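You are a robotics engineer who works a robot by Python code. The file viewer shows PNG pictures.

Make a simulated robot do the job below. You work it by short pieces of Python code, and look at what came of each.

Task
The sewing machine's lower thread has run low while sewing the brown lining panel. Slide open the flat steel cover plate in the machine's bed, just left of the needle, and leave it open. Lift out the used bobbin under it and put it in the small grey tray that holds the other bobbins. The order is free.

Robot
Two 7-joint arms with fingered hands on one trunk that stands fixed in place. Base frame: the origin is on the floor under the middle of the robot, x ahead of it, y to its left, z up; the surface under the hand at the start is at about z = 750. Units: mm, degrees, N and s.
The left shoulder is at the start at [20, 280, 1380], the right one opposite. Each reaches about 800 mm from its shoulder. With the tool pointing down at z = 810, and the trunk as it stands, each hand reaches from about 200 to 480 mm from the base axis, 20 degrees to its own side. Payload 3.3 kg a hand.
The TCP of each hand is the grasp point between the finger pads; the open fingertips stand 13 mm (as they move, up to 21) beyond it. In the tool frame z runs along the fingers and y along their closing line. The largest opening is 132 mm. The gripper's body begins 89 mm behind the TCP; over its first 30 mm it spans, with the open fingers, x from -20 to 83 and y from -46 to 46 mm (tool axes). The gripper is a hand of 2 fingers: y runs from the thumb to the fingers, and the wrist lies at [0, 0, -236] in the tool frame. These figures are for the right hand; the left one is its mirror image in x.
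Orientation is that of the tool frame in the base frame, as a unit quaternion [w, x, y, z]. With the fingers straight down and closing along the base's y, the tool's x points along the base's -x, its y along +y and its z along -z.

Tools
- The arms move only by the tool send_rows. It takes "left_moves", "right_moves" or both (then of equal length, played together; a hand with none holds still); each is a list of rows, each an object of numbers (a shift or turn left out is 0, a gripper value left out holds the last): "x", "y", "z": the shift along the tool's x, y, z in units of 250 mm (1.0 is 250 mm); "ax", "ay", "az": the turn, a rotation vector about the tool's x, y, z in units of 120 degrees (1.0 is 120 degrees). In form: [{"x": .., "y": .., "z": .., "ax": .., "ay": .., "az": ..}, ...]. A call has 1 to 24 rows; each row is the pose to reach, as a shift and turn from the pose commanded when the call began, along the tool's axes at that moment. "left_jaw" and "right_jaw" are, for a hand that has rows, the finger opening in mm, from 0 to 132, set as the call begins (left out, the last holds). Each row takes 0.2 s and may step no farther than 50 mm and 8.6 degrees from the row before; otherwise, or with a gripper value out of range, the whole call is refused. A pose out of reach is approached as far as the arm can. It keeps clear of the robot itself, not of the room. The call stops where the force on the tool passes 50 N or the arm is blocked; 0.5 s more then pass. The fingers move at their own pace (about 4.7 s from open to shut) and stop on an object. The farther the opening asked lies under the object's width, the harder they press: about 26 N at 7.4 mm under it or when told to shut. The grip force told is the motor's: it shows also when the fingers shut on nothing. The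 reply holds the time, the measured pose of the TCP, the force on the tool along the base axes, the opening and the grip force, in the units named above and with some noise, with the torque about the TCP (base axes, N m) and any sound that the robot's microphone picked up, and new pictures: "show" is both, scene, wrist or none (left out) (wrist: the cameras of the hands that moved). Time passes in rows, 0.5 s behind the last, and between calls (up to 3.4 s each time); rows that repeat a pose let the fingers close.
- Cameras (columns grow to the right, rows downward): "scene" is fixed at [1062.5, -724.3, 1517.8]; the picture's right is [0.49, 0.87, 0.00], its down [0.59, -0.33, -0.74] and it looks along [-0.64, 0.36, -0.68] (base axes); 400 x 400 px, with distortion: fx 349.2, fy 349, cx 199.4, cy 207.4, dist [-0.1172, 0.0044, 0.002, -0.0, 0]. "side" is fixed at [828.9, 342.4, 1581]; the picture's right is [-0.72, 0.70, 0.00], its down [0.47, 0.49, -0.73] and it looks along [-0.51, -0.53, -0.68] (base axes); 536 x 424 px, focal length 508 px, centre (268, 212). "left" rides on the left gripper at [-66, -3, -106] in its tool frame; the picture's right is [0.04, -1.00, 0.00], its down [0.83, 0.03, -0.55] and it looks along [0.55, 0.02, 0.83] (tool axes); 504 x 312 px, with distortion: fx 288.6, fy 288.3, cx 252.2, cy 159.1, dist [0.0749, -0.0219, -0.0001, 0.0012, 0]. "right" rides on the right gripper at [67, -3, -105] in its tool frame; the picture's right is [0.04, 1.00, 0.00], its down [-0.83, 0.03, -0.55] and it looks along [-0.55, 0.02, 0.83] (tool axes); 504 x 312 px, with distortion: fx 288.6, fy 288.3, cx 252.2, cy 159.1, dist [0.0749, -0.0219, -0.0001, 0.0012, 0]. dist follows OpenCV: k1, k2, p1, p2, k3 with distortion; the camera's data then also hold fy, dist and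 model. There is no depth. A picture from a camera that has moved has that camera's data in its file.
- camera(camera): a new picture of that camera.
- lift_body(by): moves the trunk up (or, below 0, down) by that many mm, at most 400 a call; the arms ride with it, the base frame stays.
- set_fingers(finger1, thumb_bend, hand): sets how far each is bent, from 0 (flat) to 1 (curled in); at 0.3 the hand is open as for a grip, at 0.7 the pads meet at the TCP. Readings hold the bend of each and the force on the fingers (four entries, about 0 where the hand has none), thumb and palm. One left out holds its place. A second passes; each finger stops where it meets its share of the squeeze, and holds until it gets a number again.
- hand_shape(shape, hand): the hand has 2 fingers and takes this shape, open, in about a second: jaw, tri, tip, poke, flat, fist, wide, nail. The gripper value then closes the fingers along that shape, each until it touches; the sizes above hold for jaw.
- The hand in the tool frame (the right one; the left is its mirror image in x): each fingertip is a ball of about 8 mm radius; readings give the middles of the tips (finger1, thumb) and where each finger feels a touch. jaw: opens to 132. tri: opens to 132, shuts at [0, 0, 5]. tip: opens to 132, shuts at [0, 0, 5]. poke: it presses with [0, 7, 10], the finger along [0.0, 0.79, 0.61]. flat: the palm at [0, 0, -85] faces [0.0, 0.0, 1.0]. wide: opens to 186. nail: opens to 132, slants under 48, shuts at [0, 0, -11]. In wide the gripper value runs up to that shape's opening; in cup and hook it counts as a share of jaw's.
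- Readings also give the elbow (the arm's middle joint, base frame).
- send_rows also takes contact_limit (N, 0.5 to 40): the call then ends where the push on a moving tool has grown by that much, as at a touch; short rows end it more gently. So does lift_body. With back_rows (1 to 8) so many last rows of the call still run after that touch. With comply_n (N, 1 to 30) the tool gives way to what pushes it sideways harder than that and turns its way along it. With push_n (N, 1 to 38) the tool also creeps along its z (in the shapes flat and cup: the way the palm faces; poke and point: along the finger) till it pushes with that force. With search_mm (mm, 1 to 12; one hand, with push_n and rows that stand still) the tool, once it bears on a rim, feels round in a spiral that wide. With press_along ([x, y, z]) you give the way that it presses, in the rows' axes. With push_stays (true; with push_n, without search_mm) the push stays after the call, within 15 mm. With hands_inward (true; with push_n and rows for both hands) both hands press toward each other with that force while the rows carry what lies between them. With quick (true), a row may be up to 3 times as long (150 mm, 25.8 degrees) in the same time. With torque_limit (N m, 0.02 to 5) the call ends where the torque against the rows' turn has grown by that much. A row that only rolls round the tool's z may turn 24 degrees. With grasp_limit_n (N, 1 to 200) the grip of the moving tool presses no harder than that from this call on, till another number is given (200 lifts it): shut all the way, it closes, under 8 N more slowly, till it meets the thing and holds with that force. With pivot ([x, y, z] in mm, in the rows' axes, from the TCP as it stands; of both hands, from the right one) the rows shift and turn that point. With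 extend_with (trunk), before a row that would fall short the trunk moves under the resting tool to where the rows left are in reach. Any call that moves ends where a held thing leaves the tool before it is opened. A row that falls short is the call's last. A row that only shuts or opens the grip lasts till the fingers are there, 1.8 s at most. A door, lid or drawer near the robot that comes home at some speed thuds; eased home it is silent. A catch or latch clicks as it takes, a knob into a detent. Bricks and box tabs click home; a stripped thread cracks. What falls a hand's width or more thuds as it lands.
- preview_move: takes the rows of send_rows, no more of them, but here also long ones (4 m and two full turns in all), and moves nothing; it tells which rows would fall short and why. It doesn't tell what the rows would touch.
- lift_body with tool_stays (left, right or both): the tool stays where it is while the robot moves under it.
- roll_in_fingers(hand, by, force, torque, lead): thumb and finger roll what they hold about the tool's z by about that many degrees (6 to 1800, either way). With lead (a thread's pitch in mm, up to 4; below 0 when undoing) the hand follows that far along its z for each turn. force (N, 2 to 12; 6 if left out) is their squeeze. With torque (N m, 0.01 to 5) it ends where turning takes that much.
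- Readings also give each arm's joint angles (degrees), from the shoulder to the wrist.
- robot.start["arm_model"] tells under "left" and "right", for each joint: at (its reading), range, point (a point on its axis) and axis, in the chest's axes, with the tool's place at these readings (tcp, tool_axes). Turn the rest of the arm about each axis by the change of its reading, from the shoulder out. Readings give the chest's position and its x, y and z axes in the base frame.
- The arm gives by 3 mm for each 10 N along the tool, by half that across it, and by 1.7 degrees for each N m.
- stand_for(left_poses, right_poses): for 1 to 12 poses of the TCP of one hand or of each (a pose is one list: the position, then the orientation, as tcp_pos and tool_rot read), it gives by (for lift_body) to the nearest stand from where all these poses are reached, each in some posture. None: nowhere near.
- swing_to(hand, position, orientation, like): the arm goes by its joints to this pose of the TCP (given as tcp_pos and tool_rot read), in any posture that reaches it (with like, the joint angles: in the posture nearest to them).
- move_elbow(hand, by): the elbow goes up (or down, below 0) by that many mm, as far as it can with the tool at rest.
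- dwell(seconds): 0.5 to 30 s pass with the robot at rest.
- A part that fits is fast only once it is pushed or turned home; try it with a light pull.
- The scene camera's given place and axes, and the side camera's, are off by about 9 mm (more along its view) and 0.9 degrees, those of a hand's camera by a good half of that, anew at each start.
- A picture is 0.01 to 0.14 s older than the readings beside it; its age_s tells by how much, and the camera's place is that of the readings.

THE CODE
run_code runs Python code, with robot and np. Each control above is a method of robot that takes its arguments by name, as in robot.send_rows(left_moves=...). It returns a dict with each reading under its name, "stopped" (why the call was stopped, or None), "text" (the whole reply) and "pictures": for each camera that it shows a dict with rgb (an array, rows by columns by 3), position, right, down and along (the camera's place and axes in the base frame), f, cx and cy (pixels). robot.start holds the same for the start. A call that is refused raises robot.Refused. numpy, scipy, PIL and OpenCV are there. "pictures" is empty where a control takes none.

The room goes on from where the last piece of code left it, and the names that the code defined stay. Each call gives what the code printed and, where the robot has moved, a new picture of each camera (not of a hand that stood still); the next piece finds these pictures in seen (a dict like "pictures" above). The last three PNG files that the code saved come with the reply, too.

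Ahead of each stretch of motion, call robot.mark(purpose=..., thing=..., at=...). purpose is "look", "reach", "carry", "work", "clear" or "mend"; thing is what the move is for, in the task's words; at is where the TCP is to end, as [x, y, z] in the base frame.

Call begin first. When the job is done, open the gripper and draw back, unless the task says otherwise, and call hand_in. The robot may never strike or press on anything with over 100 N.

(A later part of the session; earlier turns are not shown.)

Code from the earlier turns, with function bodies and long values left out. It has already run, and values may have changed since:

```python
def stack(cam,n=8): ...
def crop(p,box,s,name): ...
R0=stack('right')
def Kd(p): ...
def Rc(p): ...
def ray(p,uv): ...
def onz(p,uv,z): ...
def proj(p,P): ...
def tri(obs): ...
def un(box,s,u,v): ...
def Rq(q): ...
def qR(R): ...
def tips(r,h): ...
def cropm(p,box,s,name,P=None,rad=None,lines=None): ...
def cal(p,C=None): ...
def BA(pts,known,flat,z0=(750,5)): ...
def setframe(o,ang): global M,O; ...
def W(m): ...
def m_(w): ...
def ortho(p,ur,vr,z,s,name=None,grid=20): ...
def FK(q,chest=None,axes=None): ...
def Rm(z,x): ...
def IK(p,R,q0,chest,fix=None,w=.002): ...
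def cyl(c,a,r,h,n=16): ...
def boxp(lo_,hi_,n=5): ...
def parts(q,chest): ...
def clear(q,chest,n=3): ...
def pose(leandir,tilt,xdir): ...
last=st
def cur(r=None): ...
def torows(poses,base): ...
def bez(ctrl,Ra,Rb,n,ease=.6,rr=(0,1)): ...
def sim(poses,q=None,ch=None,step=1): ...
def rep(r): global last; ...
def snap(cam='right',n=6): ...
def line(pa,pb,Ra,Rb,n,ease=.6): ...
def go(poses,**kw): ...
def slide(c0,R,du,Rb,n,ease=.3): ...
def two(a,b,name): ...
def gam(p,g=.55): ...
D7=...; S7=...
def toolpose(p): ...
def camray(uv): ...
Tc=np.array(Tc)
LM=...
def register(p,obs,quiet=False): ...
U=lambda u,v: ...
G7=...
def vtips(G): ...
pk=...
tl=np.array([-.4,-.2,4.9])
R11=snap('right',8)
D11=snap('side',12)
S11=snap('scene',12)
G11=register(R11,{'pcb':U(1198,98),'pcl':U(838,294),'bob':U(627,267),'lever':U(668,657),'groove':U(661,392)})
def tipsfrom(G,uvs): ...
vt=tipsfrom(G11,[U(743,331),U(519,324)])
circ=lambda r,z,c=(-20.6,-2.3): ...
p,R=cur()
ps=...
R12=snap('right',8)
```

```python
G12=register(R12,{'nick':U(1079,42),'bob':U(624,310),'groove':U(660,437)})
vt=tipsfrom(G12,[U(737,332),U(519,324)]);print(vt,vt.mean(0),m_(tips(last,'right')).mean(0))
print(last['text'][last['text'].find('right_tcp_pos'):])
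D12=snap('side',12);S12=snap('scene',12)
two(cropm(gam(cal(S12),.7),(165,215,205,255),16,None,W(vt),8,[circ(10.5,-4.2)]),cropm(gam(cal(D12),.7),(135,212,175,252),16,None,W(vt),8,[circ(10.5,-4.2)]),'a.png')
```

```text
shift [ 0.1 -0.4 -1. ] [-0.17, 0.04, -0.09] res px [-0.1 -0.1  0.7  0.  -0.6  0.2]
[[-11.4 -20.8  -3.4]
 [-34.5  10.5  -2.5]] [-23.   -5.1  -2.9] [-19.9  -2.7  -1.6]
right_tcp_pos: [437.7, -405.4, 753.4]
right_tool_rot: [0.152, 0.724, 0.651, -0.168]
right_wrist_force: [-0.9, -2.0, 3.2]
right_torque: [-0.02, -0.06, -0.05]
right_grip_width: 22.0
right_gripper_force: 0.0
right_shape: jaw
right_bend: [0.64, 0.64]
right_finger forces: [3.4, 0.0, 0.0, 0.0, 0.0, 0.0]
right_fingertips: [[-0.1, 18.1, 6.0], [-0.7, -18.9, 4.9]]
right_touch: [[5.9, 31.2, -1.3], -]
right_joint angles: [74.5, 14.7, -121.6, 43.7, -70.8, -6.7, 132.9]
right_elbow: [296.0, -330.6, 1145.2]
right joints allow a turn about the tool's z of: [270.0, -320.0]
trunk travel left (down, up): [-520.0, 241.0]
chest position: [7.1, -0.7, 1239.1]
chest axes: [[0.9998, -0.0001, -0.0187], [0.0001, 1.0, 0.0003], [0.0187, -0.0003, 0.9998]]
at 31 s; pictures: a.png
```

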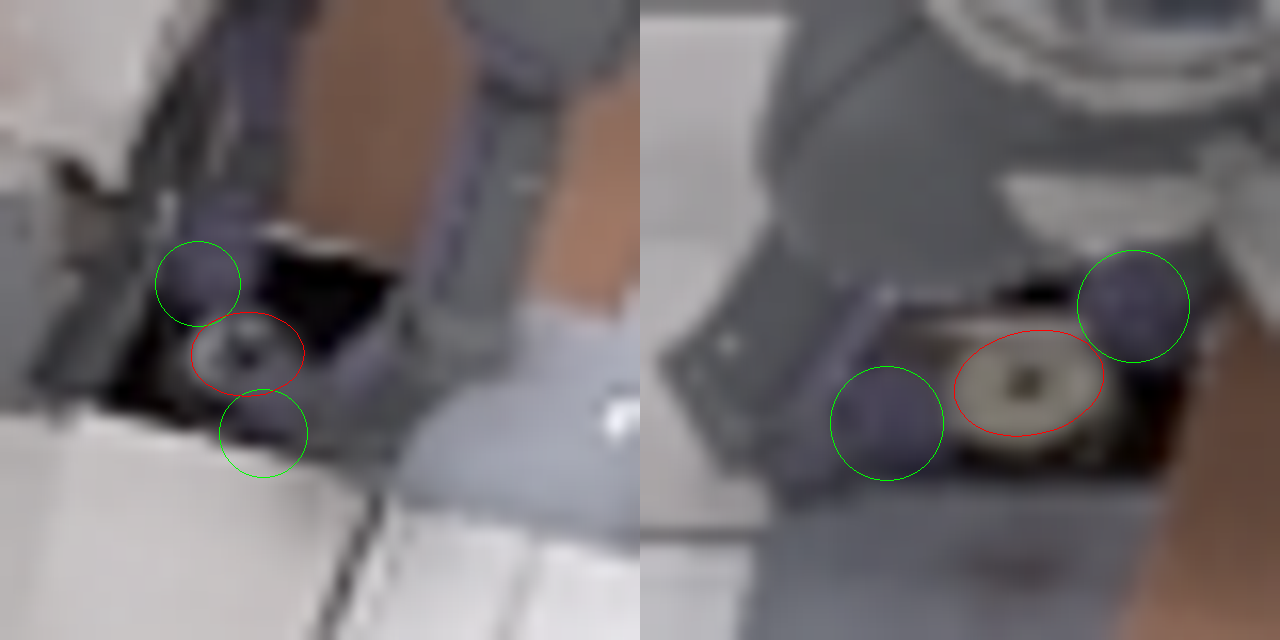

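```python
p,R=cur()
ps=[(p+M@np.array(d),R) for d in [(0,0,0),(.3,.2,-.2),(.6,.5,-.5),(.8,.6,-.7),(.8,.6,-.7)]]
robot.mark(purpose='reach',thing='used bobbin',at=ps[-1][0].tolist())
r=go(ps,right_jaw=0,grasp_limit_n=8)
print(last['text'][last['text'].find('right_tcp_pos'):][:480])
R13=snap('right',8)
crop(gam(R13),(175,65,335,185),8,'b.png')
```

```text
t 32.8 stop None | m [-16.1  -0.2   4.5] F(m) [-0.5 -1.3  2.3] w 12.8 gf 5.0 ff [5.2, 0.1, 0.1, 0.0, 4.9, 0.0]
  lean dir 39.3 tilt 26.2 tips [[-8.3, -13.4, 0.2], [-25.8, 9.4, 1.0]] q [74.5, 14.6, -121.6, 43.6, -70.9, -6.7, 132.9] chest [7.4, -0.4, 1239.1] [(10, 'palm', 'headlow'), (11, 'flange', 'head'), (15, 'fing', 'lever')]
right_tcp_pos: [438.0, -403.6, 754.8]
right_tool_rot: [0.152, 0.723, 0.652, -0.168]
right_wrist_force: [0.6, -1.3, 2.3]
right_torque: [0.01, 0.0, 0.03]
right_grip_width: 12.8
right_gripper_force: 5.0
right_shape: jaw
right_bend: [0.66, 0.66]
right_finger forces: [5.2, 0.1, 0.1, 0.0, 4.9, 0.0]
right_fingertips: [[-0.2, 15.1, 4.9], [0.2, -13.6, 3.8]]
right_touch: [[2.9, 11.0, 11.3], [2.1, -11.2, 11.0]]
right_joint angles: [74.5, 14.6, -121.6, 43.6, -70.9, -6.7, 132.9]
right_elb
at 33 s; pictures: scene, right, side, b.png
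```

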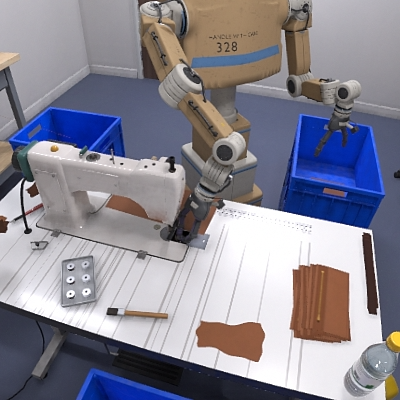

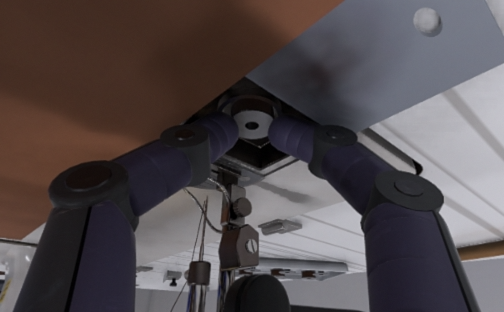

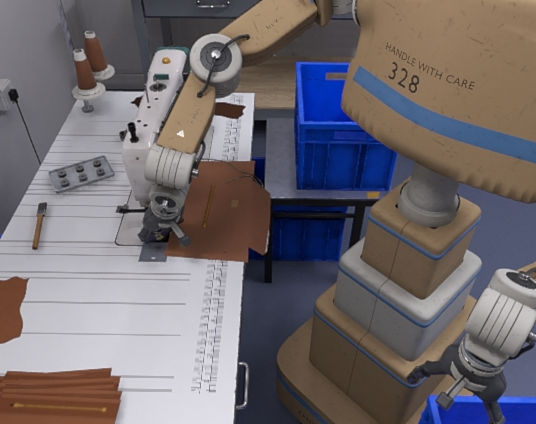

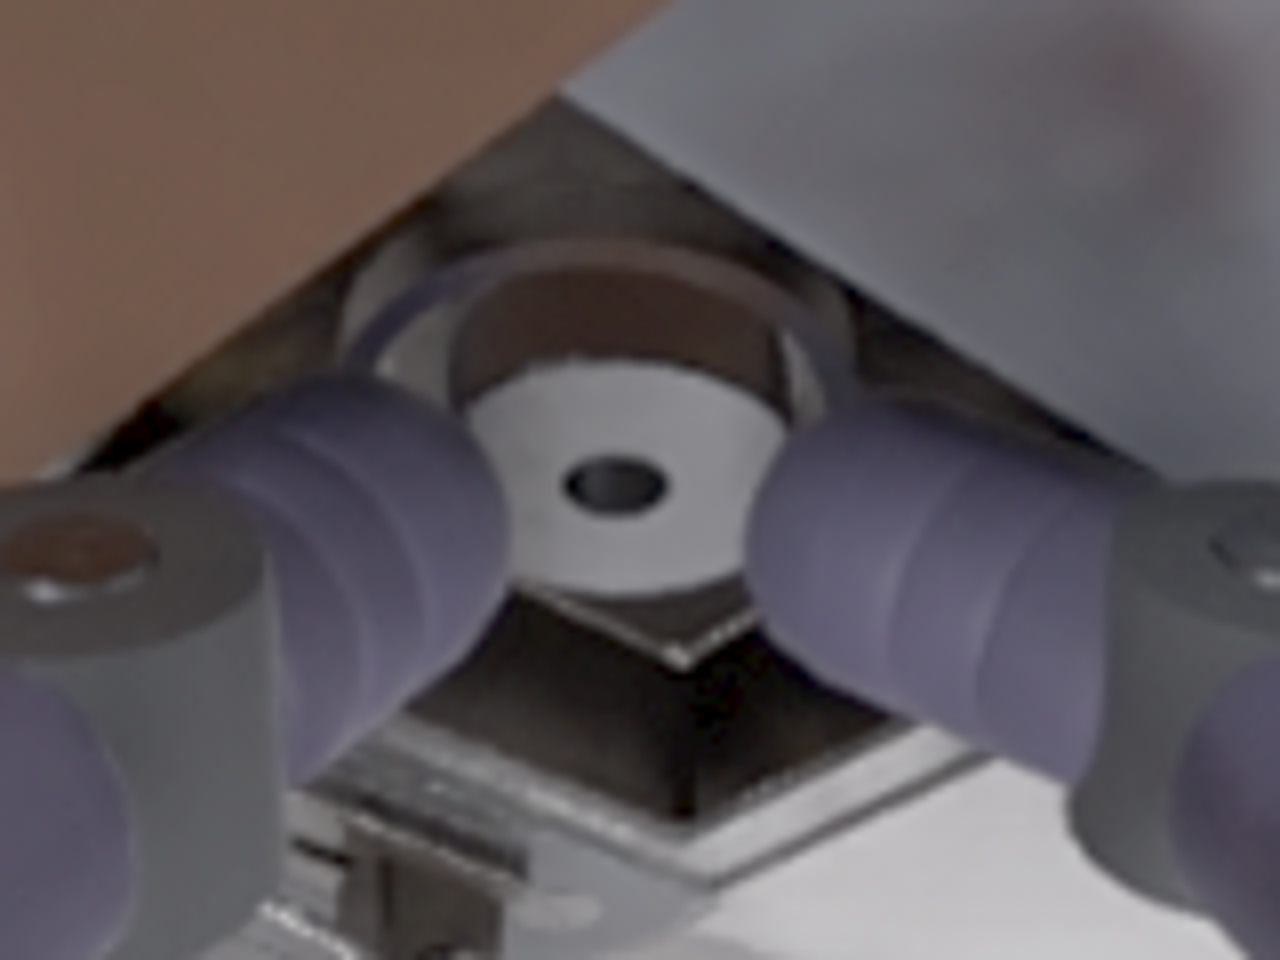

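```python
R14=snap('right',24);D14=snap('side',20);S14=snap('scene',20)
crop(gam(R14,.45),(200,85,305,160),12,'b.png')
two(cropm(gam(cal(S14),.6),(165,215,205,255),16,None),cropm(gam(cal(D14),.6),(135,212,175,252),16,None),'a.png')
two(cropm(gam(cal(S12),.6),(165,215,205,255),16,None),cropm(gam(cal(D12),.6),(135,212,175,252),16,None),'c.png')
```

```text
at 33 s; pictures: b.png, a.png, c.png
```

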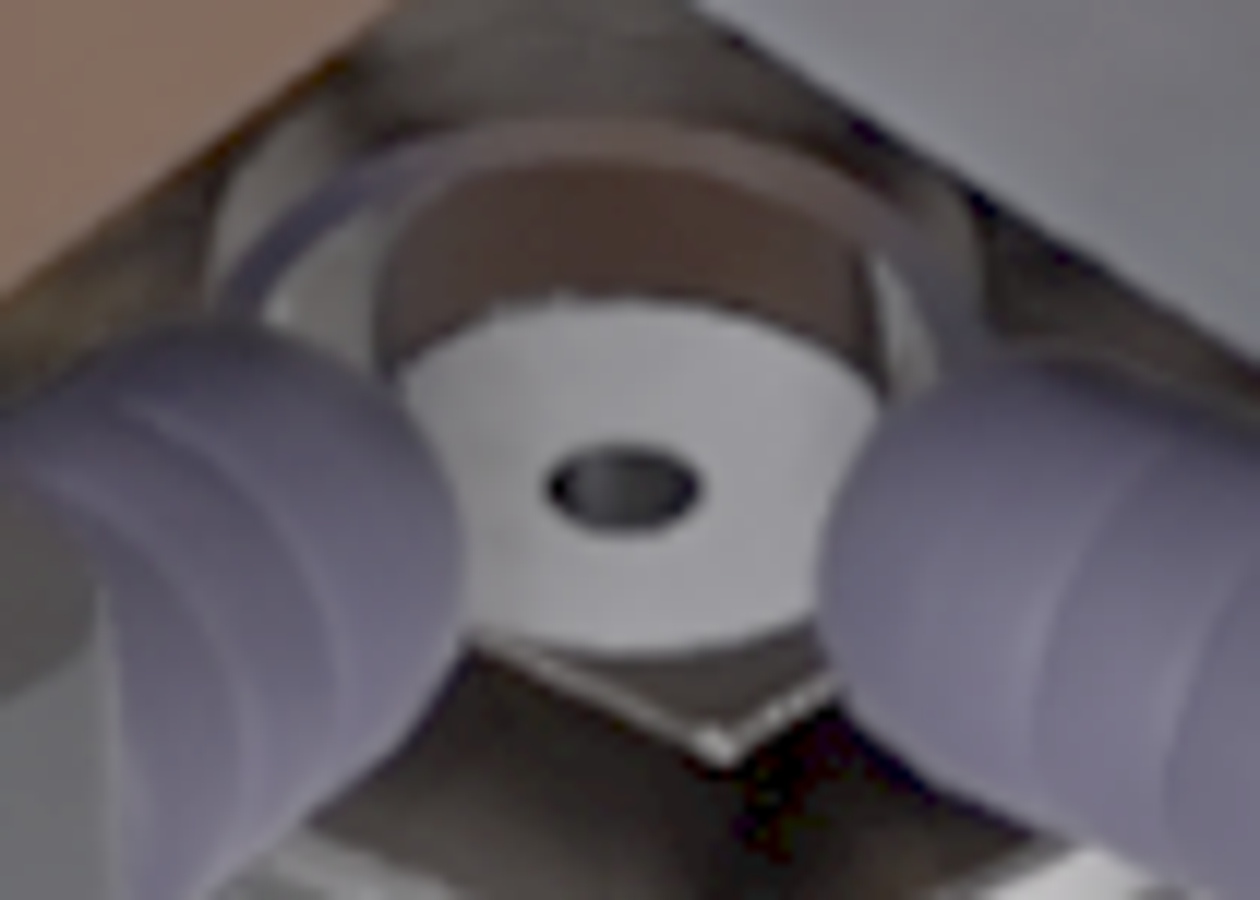

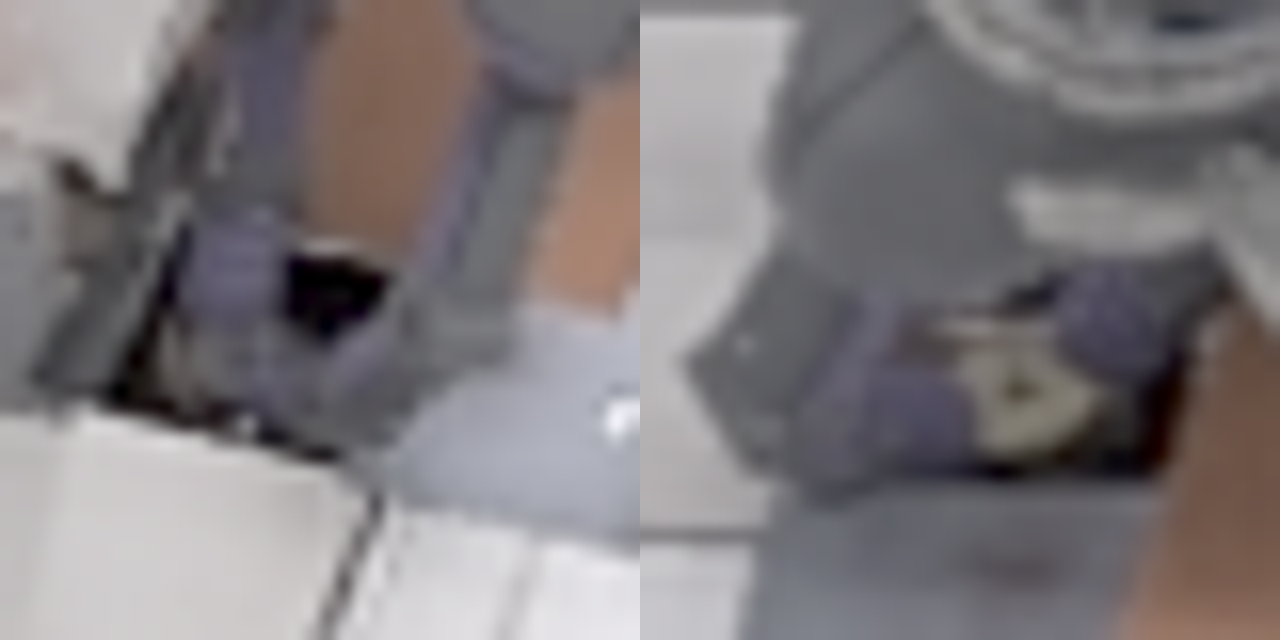

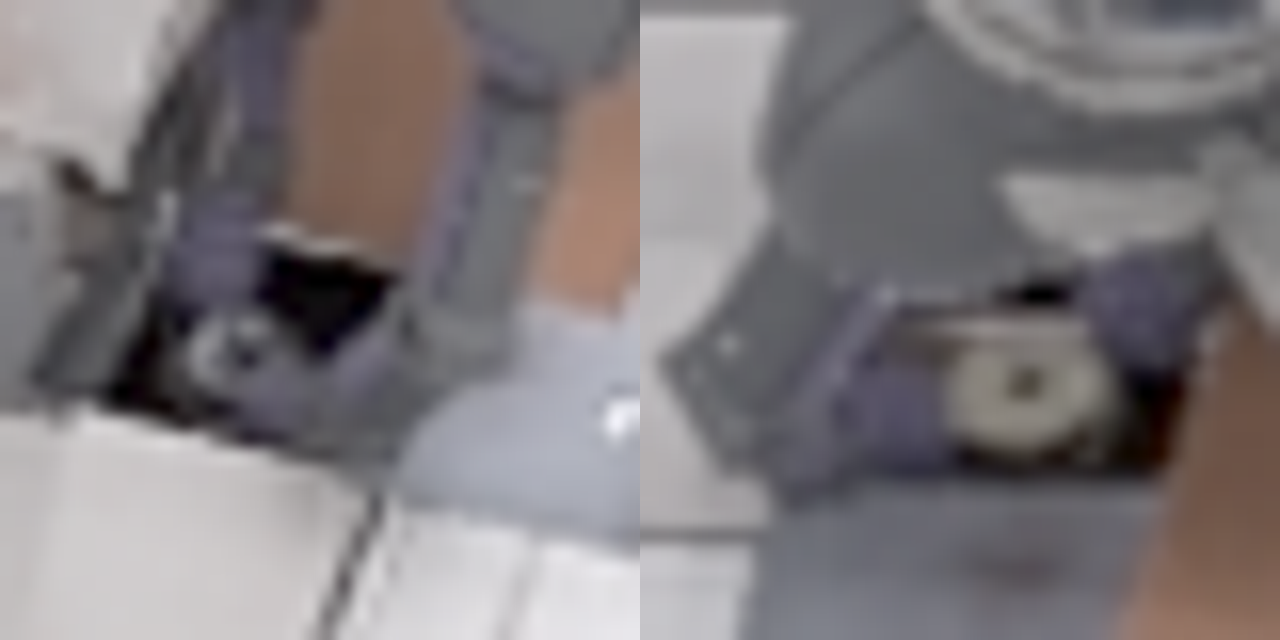

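```python
p,R=cur()
ps=[(p+M@np.array(d),R) for d in [(0,0,1),(0,0,2.5),(0,0,4.5),(0,0,6.5),(0.3,0.3,8)]]
robot.mark(purpose='carry',thing='used bobbin',at=W([-237,-215,14]).tolist())
r=go(ps)
def rt(n=480): print(last['text'][last['text'].find('right_tcp_pos'):][:n])
rt()
R15=snap('right',12)
crop(gam(R15),(175,65,335,185),8,'b.png')
```

```text
t 34.4 stop stopped in row 5 (right hand): the held thing left the tool; the commanded pose is now the measured one | m [-15.7   1.1  10.5] F(m) [ 2.1 -0.5  1.9] w 7.5 gf 8.1 ff [2.9, 0.0, 0.0, 0.1, 0.0, 0.0]
  lean dir 39.5 tilt 26.1 tips [[-11.1, -6.8, 7.9], [-21.6, 7.3, 8.1]] q [75.6, 15.6, -120.7, 46.4, -72.0, -7.6, 134.0] chest [7.8, -0.4, 1239.1] [(12, 'flange', 'head'), (12, 'palm', 'headlow'), (13, 'fing', 'lever')]
right_tcp_pos: [437.3, -402.4, 760.8]
right_tool_rot: [0.152, 0.723, 0.653, -0.167]
right_wrist_force: [1.8, 1.1, 1.9]
right_torque: [-0.01, -0.01, 0.01]
right_grip_width: 7.5
right_gripper_force: 8.1
right_shape: jaw
right_bend: [0.71, 0.69]
right_finger forces: [2.9, 0.0, 0.0, 0.1, 0.0, 0.0]
right_fingertips: [[-0.1, 9.0, 3.0], [0.5, -8.5, 2.4]]
right_touch: [[1.7, 4.9, 10.9], -]
right_joint angles: [75.6, 15.6, -120.7, 46.4, -72.0, -7.6, 134.0]
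right_elbow: [295.1, -334.3,
at 35 s; pictures: scene, right, side, b.png
```

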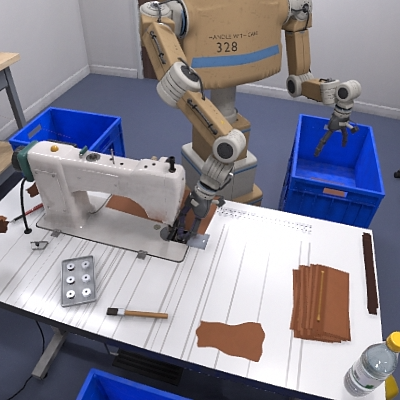

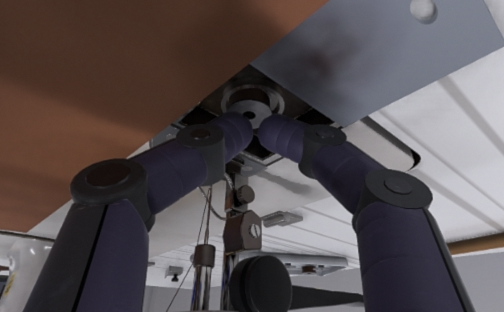

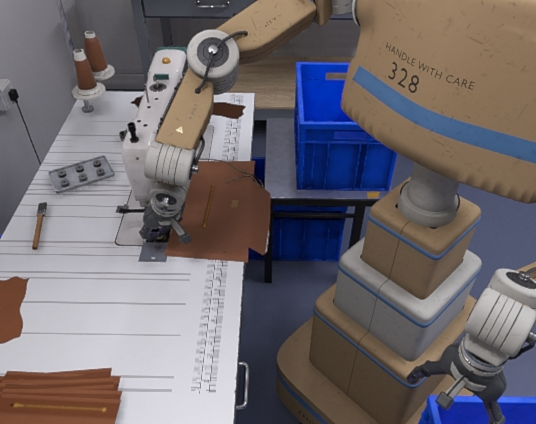

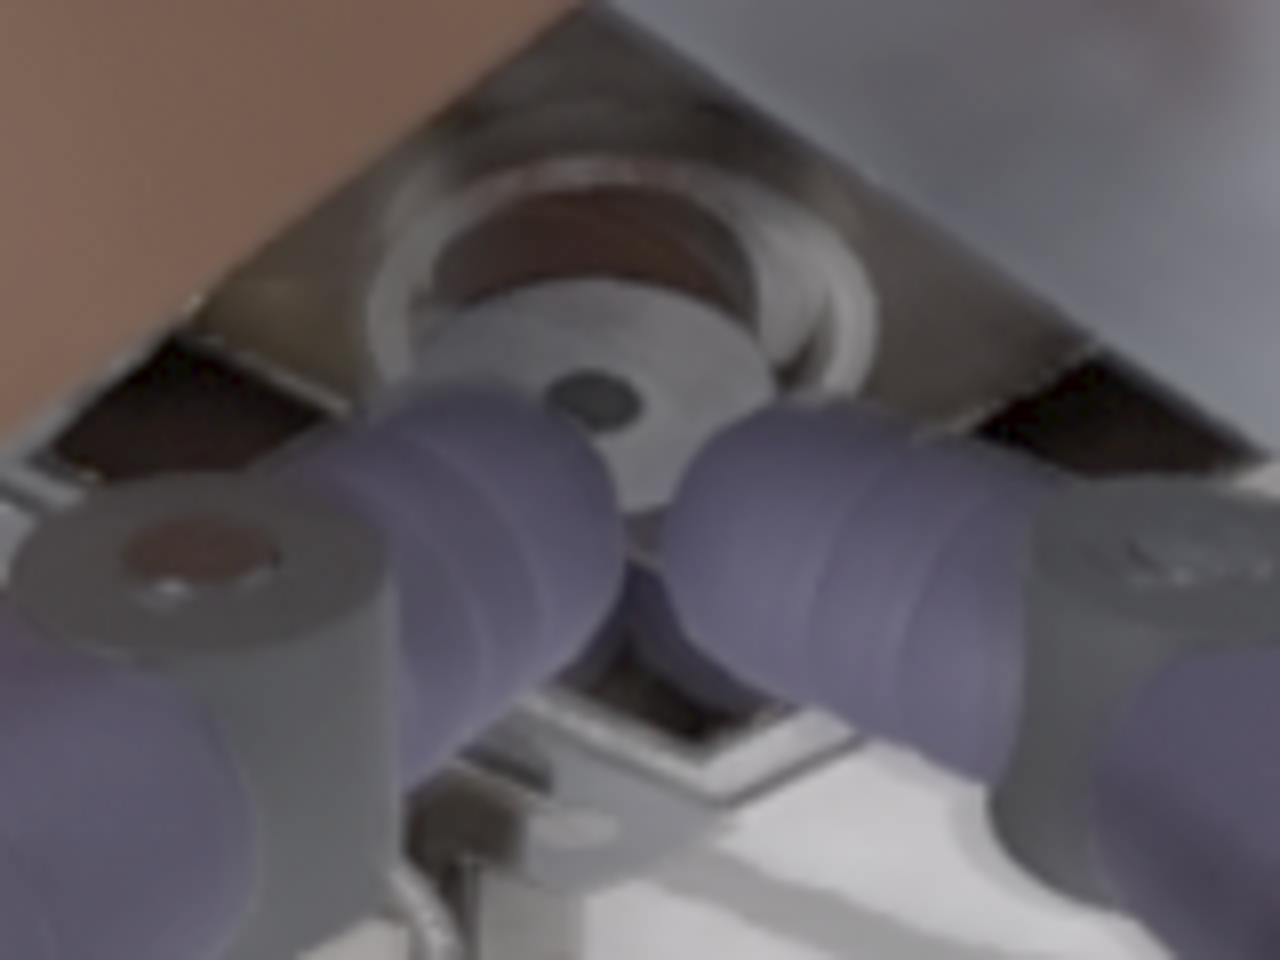

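```python
print(last['text'][-500:])
R16=snap('right',16);D16=snap('side',12);S16=snap('scene',12)
crop(gam(R16),(175,65,335,185),8,'b.png');crop(gam(R16,.7),(0,0,504,312),2.5,'c.png')
two(cropm(gam(cal(S16),.6),(165,215,205,255),16,None),cropm(gam(cal(D16),.6),(135,212,175,252),16,None),'a.png')
print(m_(toolpose(R16)[0]),m_(toolpose(R14)[0]),m_(toolpose(R12)[0]),m_(toolpose(R11)[0]))
```

```text
], [0.5, -8.5, 2.4]]
right_touch: [[1.7, 4.9, 10.9], -]
right_joint angles: [75.6, 15.6, -120.7, 46.4, -72.0, -7.6, 134.0]
right_elbow: [295.1, -334.3, 1152.6]
right joints allow a turn about the tool's z of: [50.0, -320.0]
trunk travel left (down, up): [-521.0, 240.0]
chest position: [7.8, -0.4, 1239.1]
chest axes: [[0.9998, 0.0001, -0.0193], [-0.0001, 1.0, 0.0001], [0.0193, -0.0001, 0.9998]]
stopped in row 5 (right hand): the held thing left the tool; the commanded pose is now the measured one
[-16.6   0.5  11.7] [-16.2  -1.1   5.7] [-17.1  -2.4   6.3] [-10.8   3.8  22.6]
at 35 s; pictures: b.png, c.png, a.png
```

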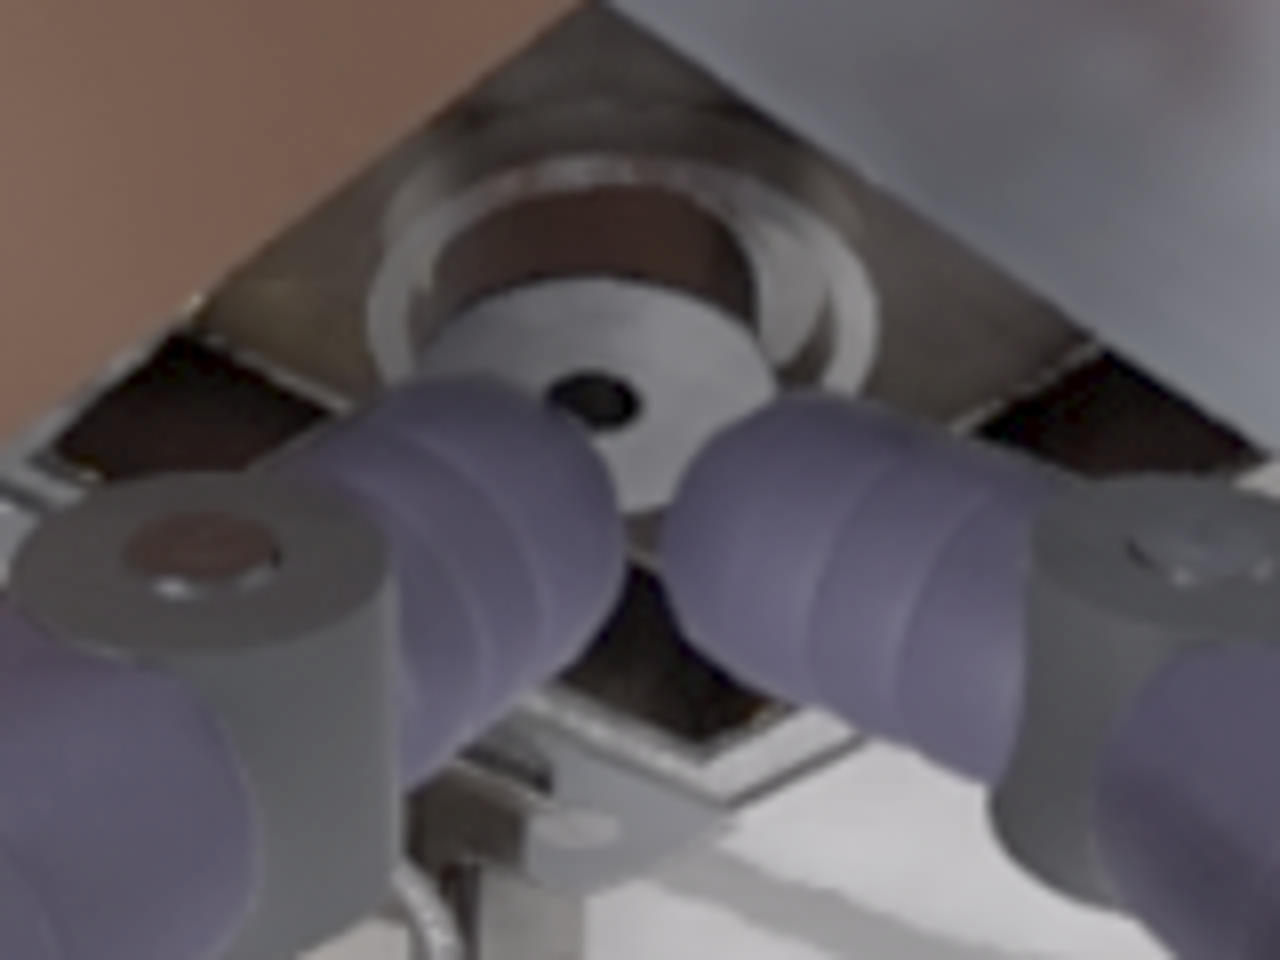

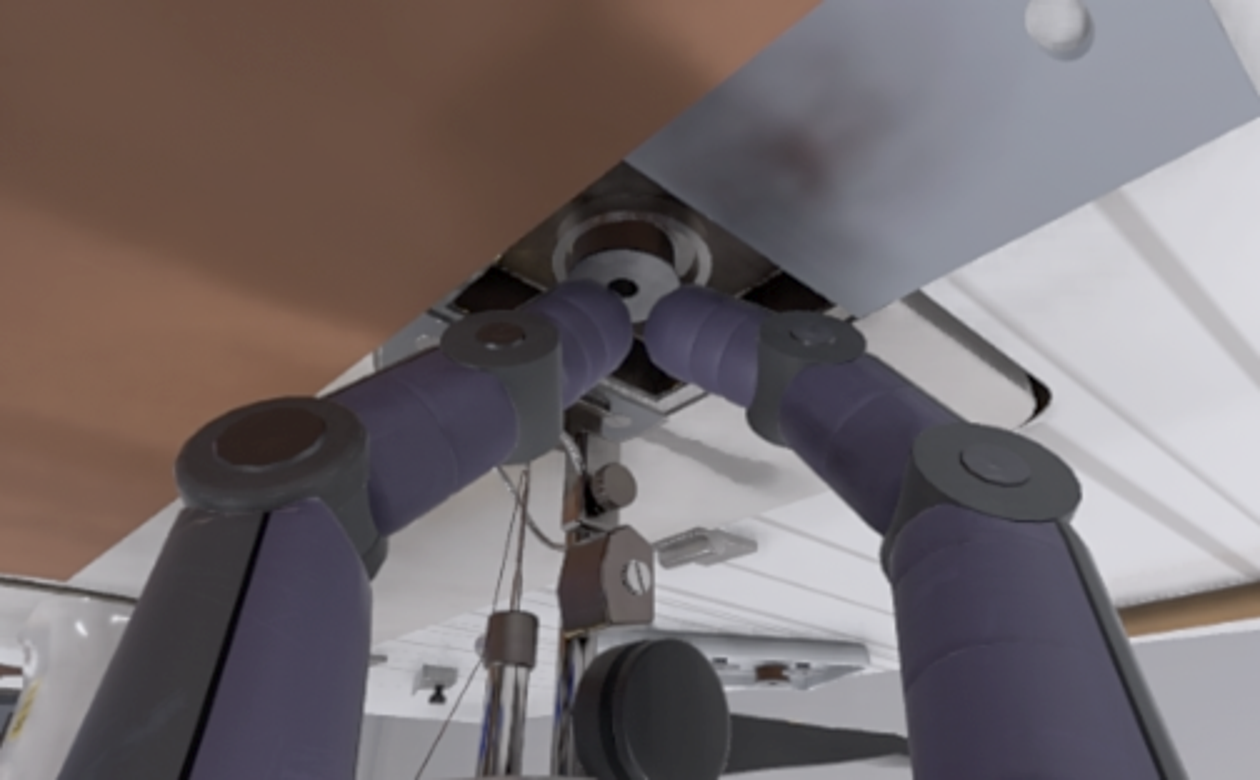

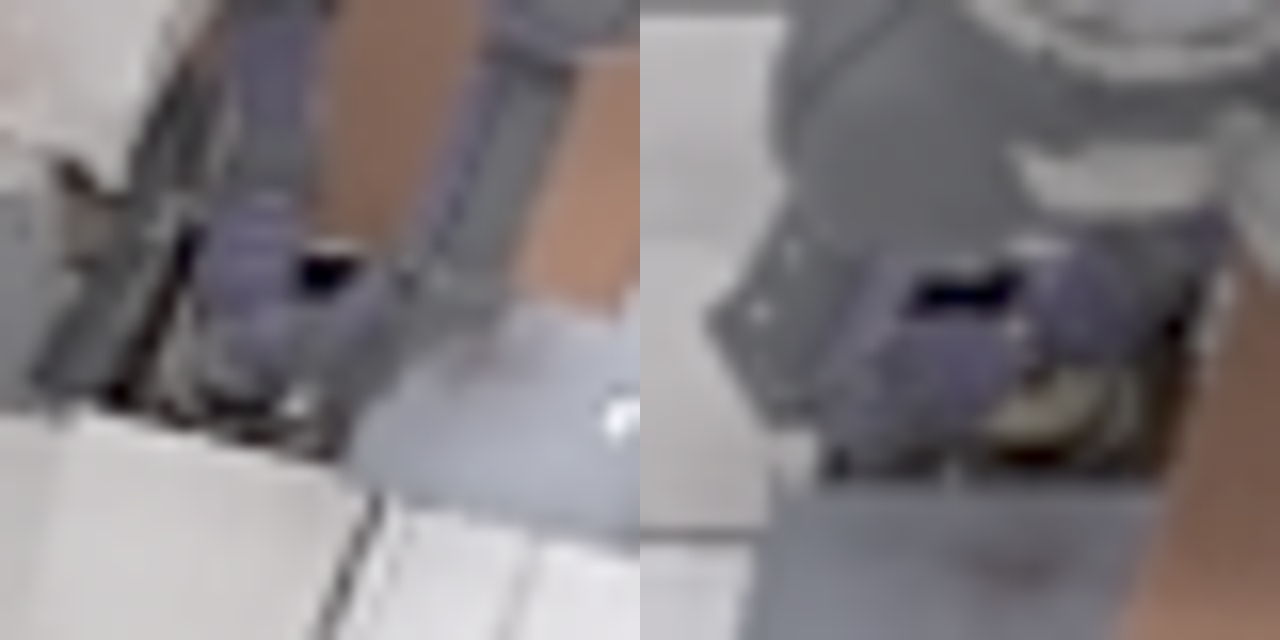

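```python
robot.mark(purpose='mend',thing='used bobbin',at=cur()[0].tolist())
r=robot.dwell(seconds=0.5);rep(r);rt()
R17=snap('right',12);crop(gam(R17),(175,65,335,185),8,'b.png')
```

```text
t 35.6 stop None | m [-16.3   0.6  11. ] F(m) [ 0.3 -1.1  1. ] w 0.0 gf 2.7 ff [0.0, 0.1, 0.0, 0.0, 0.0, 0.0]
  lean dir 39.3 tilt 26.2 tips [[-13.2, -5.6, 7.1], [-20.7, 3.3, 7.6]] q [75.6, 15.6, -120.7, 46.4, -72.1, -7.6, 134.0] chest [7.5, -0.6, 1239.1] [(11, 'flange', 'head'), (12, 'palm', 'headlow'), (13, 'fing', 'lever')]
right_tcp_pos: [437.2, -403.2, 761.3]
right_tool_rot: [0.152, 0.723, 0.652, -0.168]
right_wrist_force: [1.0, -0.6, 1.0]
right_mean force: [-0.42, -0.31, -0.44]
right_torque: [0.01, 0.0, 0.01]
right_grip_width: 0.0
right_gripper_force: 2.7
right_shape: jaw
right_bend: [0.71, 0.7]
right_finger forces: [0.0, 0.1, 0.0, 0.0, 0.0, 0.0]
right_fingertips: [[0.4, 6.8, 4.1], [0.0, -4.8, 3.8]]
right_joint angles: [75.6, 15.6, -120.7, 46.4, -72.1, -7.6, 134.0]
right_elbow: [295.1, -334.3
at 36 s; pictures: scene, side, b.png
```

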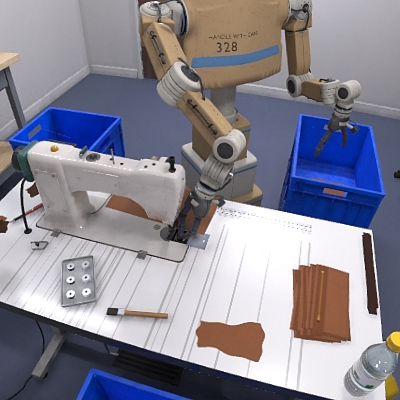

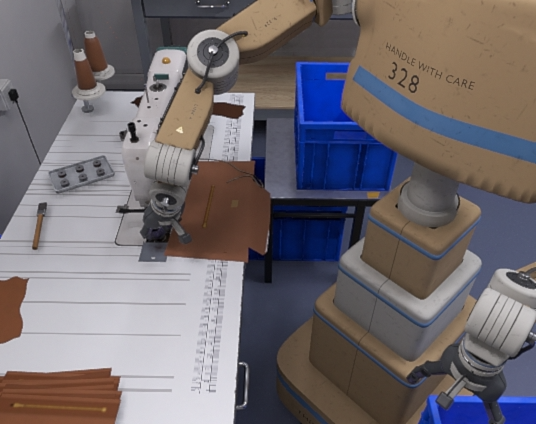

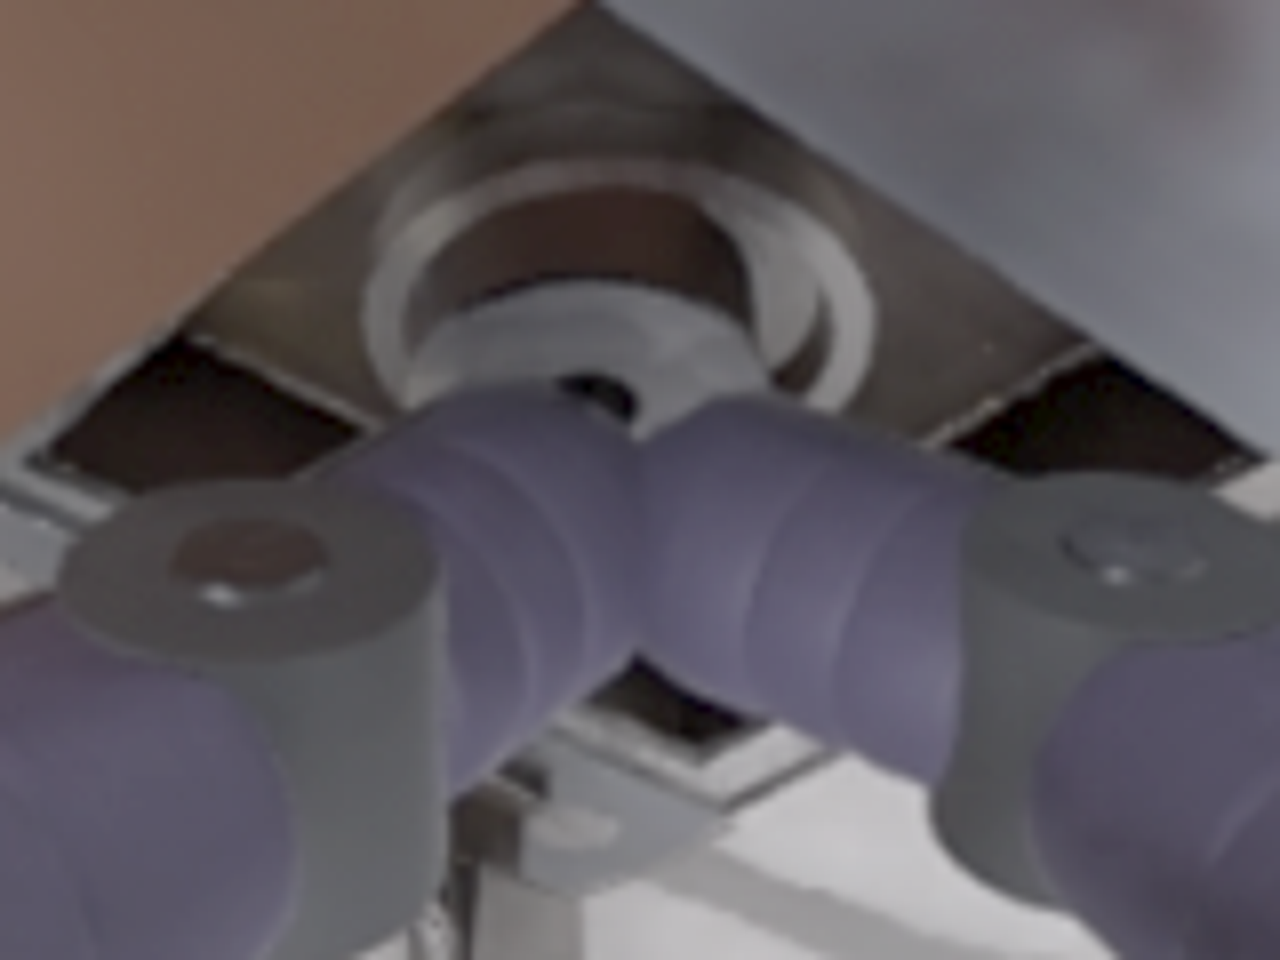

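```python
from scipy.optimize import minimize
# hub places for the slant of the last phalanx
for G,tp,uvs in [(R11,None,[(868,336),(427,334)]),(R0,None,[(1133,362),(113,329)]),(R16,None,[(812,335),(500,335)])]:
    c=cal(G);pt,Rt=toolpose(G)
    out=[]
    for uv in uvs:
        o,v=ray(c,U(*uv));o=Rt.T@(o-pt);v=Rt.T@v;o=o-2.7*np.array([-.52,0,.85])+[0,0,-2];out.append(o+v*(10.5-o[0])/v[0])
    print(np.array(out))
def fingerpts(sg,y0,z0,phi=24):
    f=np.radians(phi);ax=np.array([0,sg*np.sin(f),-np.cos(f)]);do=np.array([0,sg*np.cos(f),np.sin(f)]);ex=np.array([1.,0,0]);c=np.array([0,sg*y0,z0])
    t=np.linspace(0,2*np.pi,24,endpoint=False);ring=np.outer(np.cos(t),ex)+np.outer(np.sin(t),do)
    P=[c+ax*s+8*ring for s in np.arange(0,24,1.)]+[c-ax*8*np.sin(a)+8*np.cos(a)*ring for a in np.radians([15,30,45,60,80])]
    P+=[np.array([c+ax*s+9*do+x*ex for s in np.arange(-4.3,24,.5) for x in (-6,6)])]
    return np.vstack(P),c
SOL=[([-200,-200,-50],[-41,200,0]),([-200,-200,-50],[-45,200,1.7]),([-200,-200,-50],[200,-27.8,0]),([-200,-200,-50],[200,-32.3,1.7]),([-200,23.2,-50],[200,200,0]),([-200,27.8,-50],[200,200,2.4]),([5,-200,-50],[200,200,1.7]),([-200,-200,-50],[200,200,-13.2])]
def sdf(P):
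    out=[]
    for a,b in SOL:
        d=np.maximum(np.array(a)-P,P-np.array(b));out.append((np.linalg.norm(np.maximum(d,0),axis=1)+np.minimum(d.max(1),0)).min())
    return np.array(out)
def Rl(ld,tl_,xd): return M.T@pose(ld,tl_,xd)
def state(mid,Rr,half):
    o=[];cs=[]
    for sg,z0 in ((1,.5),(-1,-.5)):
        P,c=fingerpts(sg,half,z0);o.append(sdf(mid+P@Rr.T));cs.append(mid+Rr@c)
    return np.array(o),np.array(cs)
print(state(np.array([-20.3,-2.8,0.]),Rl(39,26,39),18.7)[0])
def best(ld,tl_,xd,pen=1.0):
    Rr=Rl(ld,tl_,xd)
    def ang(x):
        o,cs=state(x[:3],Rr,x[3]);b=np.array([-20.6+x[4],-2.3+x[5]])
        d=cs[:,:2]-b;rho=np.linalg.norm(d,axis=1);cp=np.c_[b+10.6*d/rho[:,None],[-4.2,-4.2]]
        n=cs-cp;L=np.linalg.norm(n,axis=1);l=cp[0]-cp[1];l/=np.linalg.norm(l)
        return o,L,np.degrees(np.arccos(np.clip(np.abs(n@l)/L,0,1))),cs
    def con(x):
        o,L,a,cs=ang(x);return np.r_[o.ravel(),L-(8-pen),(8-pen)+.05-L,x[6]-a,1.2**2-x[4]**2-x[5]**2]
    s=minimize(lambda x:x[6],[-20.6,-2.3,0,16,0,0,45],constraints={'type':'ineq','fun':con},method='SLSQP',options={'maxiter':60})
    return s.x,con(s.x).min()
for ld,tl_,xd in [(39,26,39),(39,22,39),(33,26,33),(45,26,45),(50,26,50),(28,24,28),(48,26,39),(30,26,39),(42,24,33),(36,24,45),(25,22,45)]:
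    x,c=best(ld,tl_,xd);Rw=pose(ld,tl_,xd);q,e=IK(W(x[:3])-Rw@tl,Rw,np.array(last['right_joint angles']),np.array(last['chest position']),None,.02)
    print(ld,tl_,xd,x,round(c,2),q.round(),round(e,1),clear(q,last['chest position'],2))
```

```text
[[ 10.5  32.9 -14. ]
 [ 10.5 -30.7 -17.2]]
[[ 10.5  67.4 -19.7]
 [ 10.5 -72.  -18.8]]
[[ 10.5  24.7 -14.2]
 [ 10.5 -20.5 -16.8]]
[[24.3 28.3 -0.5  3.8 32.7 37.3  0.1  3.3]
 [-1.7  2.3 31.7 36.2 -0.7  1.4 28.7  4.2]]
39 26 39 [-19.7  -3.4  -1.1  16.9   0.8  -0.9  30. ] -0.0 [  73.   13. -122.   40.  -70.   -5.  131.] 0.0 [(9, 'palm', 'headlow'), (14, 'fing', 'bar')]
39 22 39 [-20.   -2.8  -0.9  16.8   0.5  -0.3  32.1] -0.0 [  74.   18. -120.   46.  -68.   -5.  131.] 0.0 [(4, 'flange', 'head'), (5, 'palm', 'headlow')]
33 26 33 [-20.5  -2.5   0.4  15.9  -0.1   0.2  45.5] -0.0 [  71.    9. -125.   30.  -71.    1.  132.] 0.0 [(10, 'palm', 'headlow'), (14, 'fing', 'lever')]
45 26 45 [-19.3  -1.5   0.5  15.6  -0.6  -0.5  47.6] -0.0 [  75.   17. -122.   50.  -69.  -10.  131.] 0.0 [(10, 'palm', 'headlow'), (13, 'fing', 'bar')]
50 26 50 [-19.2  -0.6   1.3  14.7  -0.6   0.2  58.6] -0.0 [  76.   20. -123.   57.  -67.  -13.  130.] 0.0 [(10, 'flange', 'head'), (10, 'palm', 'headlow')]
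28 24 28 [-20.5  -2.9   0.6  15.8  -0.1  -0.3  47.9] -0.0 [  71.    7. -132.   25.  -69.   12.  136.] 0.0 [(8, 'palm', 'headlow'), (12, 'flange', 'head')]
48 26 39 [-20.3  -2.7   0.2  16.    0.6  -0.7  45.7] -0.0 [  75.   19. -120.   53.  -69.  -13.  138.] 0.0 [(11, 'flange', 'head'), (12, 'palm', 'headlow')]
30 26 39 [-20.2  -2.7  -0.4  16.2  -0.2   0.4  50. ] -0.0 [  71.    5. -137.   26.  -68.   14.  129.] 0.0 [(7, 'palm', 'headlow'), (15, 'fing', 'bar')]
42 24 33 [-21.4  -3.5   0.2  16.    0.   -1.2  44.9] -0.0 [  74.   18. -119.   48.  -69.   -9.  138.] 0.0 [(7, 'flange', 'head'), (10, 'palm', 'headlow')]
36 24 45 [-19.7  -2.4   0.7  15.1  -1.2  -0.1  64.6] -0.0 [  74.   14. -124.   40.  -69.   -1.  124.] 0.0 [(3, 'palm', 'headlow'), (11, 'flange', 'head')]
25 22 45 [-20.4  -6.1   0.4  14.4   1.    0.6  77.6] -0.0 [  73.    8. -139.   28.  -65.   20.  122.] 0.0 [(2, 'palm', 'headlow'), (9, 'fing', 'headlow')]
at 36 s; pictures: none, as the robot has not moved
```

```python
def fingerpts(sg,y0,z0):
    f=np.radians(33 if sg>0 else 29);ax=np.array([0,sg*np.sin(f),-np.cos(f)]);do=np.array([0,sg*np.cos(f),np.sin(f)]);ex=np.array([1.,0,0]);c=np.array([0,sg*y0,z0])
    return c+np.outer(np.arange(0,24,.25),ax),c
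def sdf(P):
    out=[];rad=8+np.arange(0,24,.25)*.05
    for a,b in SOL:
        d=np.maximum(np.array(a)-P,P-np.array(b));out.append((np.linalg.norm(np.maximum(d,0),axis=1)+np.minimum(d.max(1),0)-rad).min())
    return np.array(out)
for mid in ([-20.3,-2.8,0.3],[-19.3,-2,1.]): print(state(np.array(mid),Rl(39.2,26.2,39.2),18.7)[0])
qq=np.array(last['right_joint angles']);cc=np.array(last['chest position'])
for ld,tl_,xd in [(39,26,39),(39,22,39),(39,20,39),(36,22,36),(42,22,42),(45,22,45),(44,22,39),(34,22,39),(47,22,42),(37,22,42),(31,22,36),(41,22,36)]:
    x,c=best(ld,tl_,xd);Rw=pose(ld,tl_,xd);q,e=IK(W(x[:3])-Rw@tl,Rw,qq,cc,None,.02)
    print(ld,tl_,xd,x,round(c,2),q.round(),round(e,1),clear(q,cc,3))
crop(gam(snap('scene',12),.7),(140,110,260,260),7,'a.png');crop(gam(snap('side',12),.7),(110,110,230,260),7,'b.png')
```

```text
[[24.3 28.3  1.8  5.6 32.6 37.2  0.7  5.1]
 [ 1.1  4.9 31.6 36.1  1.1  2.9 28.8  5.9]]
[[25.4 29.3  2.8  6.6 31.8 36.4  0.5  5.8]
 [ 2.2  6.  32.5 36.9  0.9  2.8 27.9  6.6]]
39 26 39 [-21.9  -3.8  -3.4  17.5  -0.7  -0.9  10.4] -0.0 [  73.   14. -122.   40.  -70.   -5.  131.] 0.0 [(9, 'palm', 'headlow'), (12, 'fing', 'bar'), (12, 'flange', 'head')]
39 22 39 [-21.6  -3.7  -4.1  17.6  -0.6  -1.1   5.2] -0.0 [  74.   18. -120.   45.  -68.   -5.  130.] 0.0 [(2, 'flange', 'head'), (6, 'j6', 'head'), (6, 'palm', 'headlow')]
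39 20 39 [-21.3  -3.5  -4.2  17.6  -0.5  -1.1   3.9] -0.0 [  74.   20. -120.   47.  -67.   -4.  130.] 0.0 [(0, 'flange', 'head'), (0, 'j6', 'head'), (5, 'palm', 'headlow')]
36 22 36 [-20.6  -3.5  -3.2  17.5  -0.   -1.1  12.4] -0.0 [  73.   16. -120.   41.  -69.   -3.  131.] 0.0 [(5, 'flange', 'head'), (5, 'palm', 'headlow'), (8, 'j6', 'head')]
42 22 42 [-21.1  -2.3  -2.6  17.4  -0.5   0.   17.4] 0.0 [  75.   20. -120.   50.  -67.   -7.  130.] 0.0 [(4, 'flange', 'head'), (6, 'j6', 'head'), (6, 'palm', 'headlow')]
45 22 45 [-20.7  -3.9  -1.6  17.    1.2  -0.   26.5] -0.0 [  75.   21. -121.   52.  -66.   -8.  129.] 0.0 [(2, 'flange', 'head'), (4, 'palm', 'headlow'), (6, 'j6', 'head')]
44 22 39 [-21.3  -4.3  -3.9  17.6   0.3  -1.2   5.5] -0.0 [  74.   21. -120.   50.  -67.   -8.  133.] 0.0 [(2, 'flange', 'head'), (5, 'j6', 'head'), (7, 'palm', 'headlow')]
34 22 39 [-21.9  -2.5  -3.6  17.5  -1.2   0.   13.9] -0.0 [  73.   16. -122.   39.  -69.   -1.  128.] 0.0 [(4, 'palm', 'headlow'), (5, 'flange', 'head'), (8, 'j6', 'head')]
47 22 42 [-20.6  -2.8  -2.9  17.5  -0.   -0.5  11.3] 0.0 [  75.   22. -120.   54.  -66.  -10.  132.] 0.0 [(0, 'flange', 'head'), (8, 'j6', 'head'), (8, 'palm', 'headlow')]
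37 22 42 [-21.6  -4.5  -2.5  17.    1.2   0.   25.1] -0.0 [  74.   17. -122.   43.  -68.   -3.  127.] 0.0 [(2, 'palm', 'headlow'), (3, 'flange', 'head'), (6, 'j6', 'head')]
31 22 36 [-20.7  -2.8  -3.3  17.5  -0.2  -0.4  16. ] 0.0 [  73.   13. -123.   34.  -69.    3.  128.] 0.0 [(4, 'palm', 'headlow'), (8, 'flange', 'head'), (10, 'j6', 'head')]
41 22 36 [-21.4  -4.1  -3.   17.5  -0.   -1.2  11.1] -0.0 [  74.   19. -119.   47.  -68.   -7.  134.] 0.0 [(4, 'flange', 'head'), (5, 'j6', 'head'), (7, 'palm', 'headlow')]
at 36 s; pictures: a.png, b.png
```

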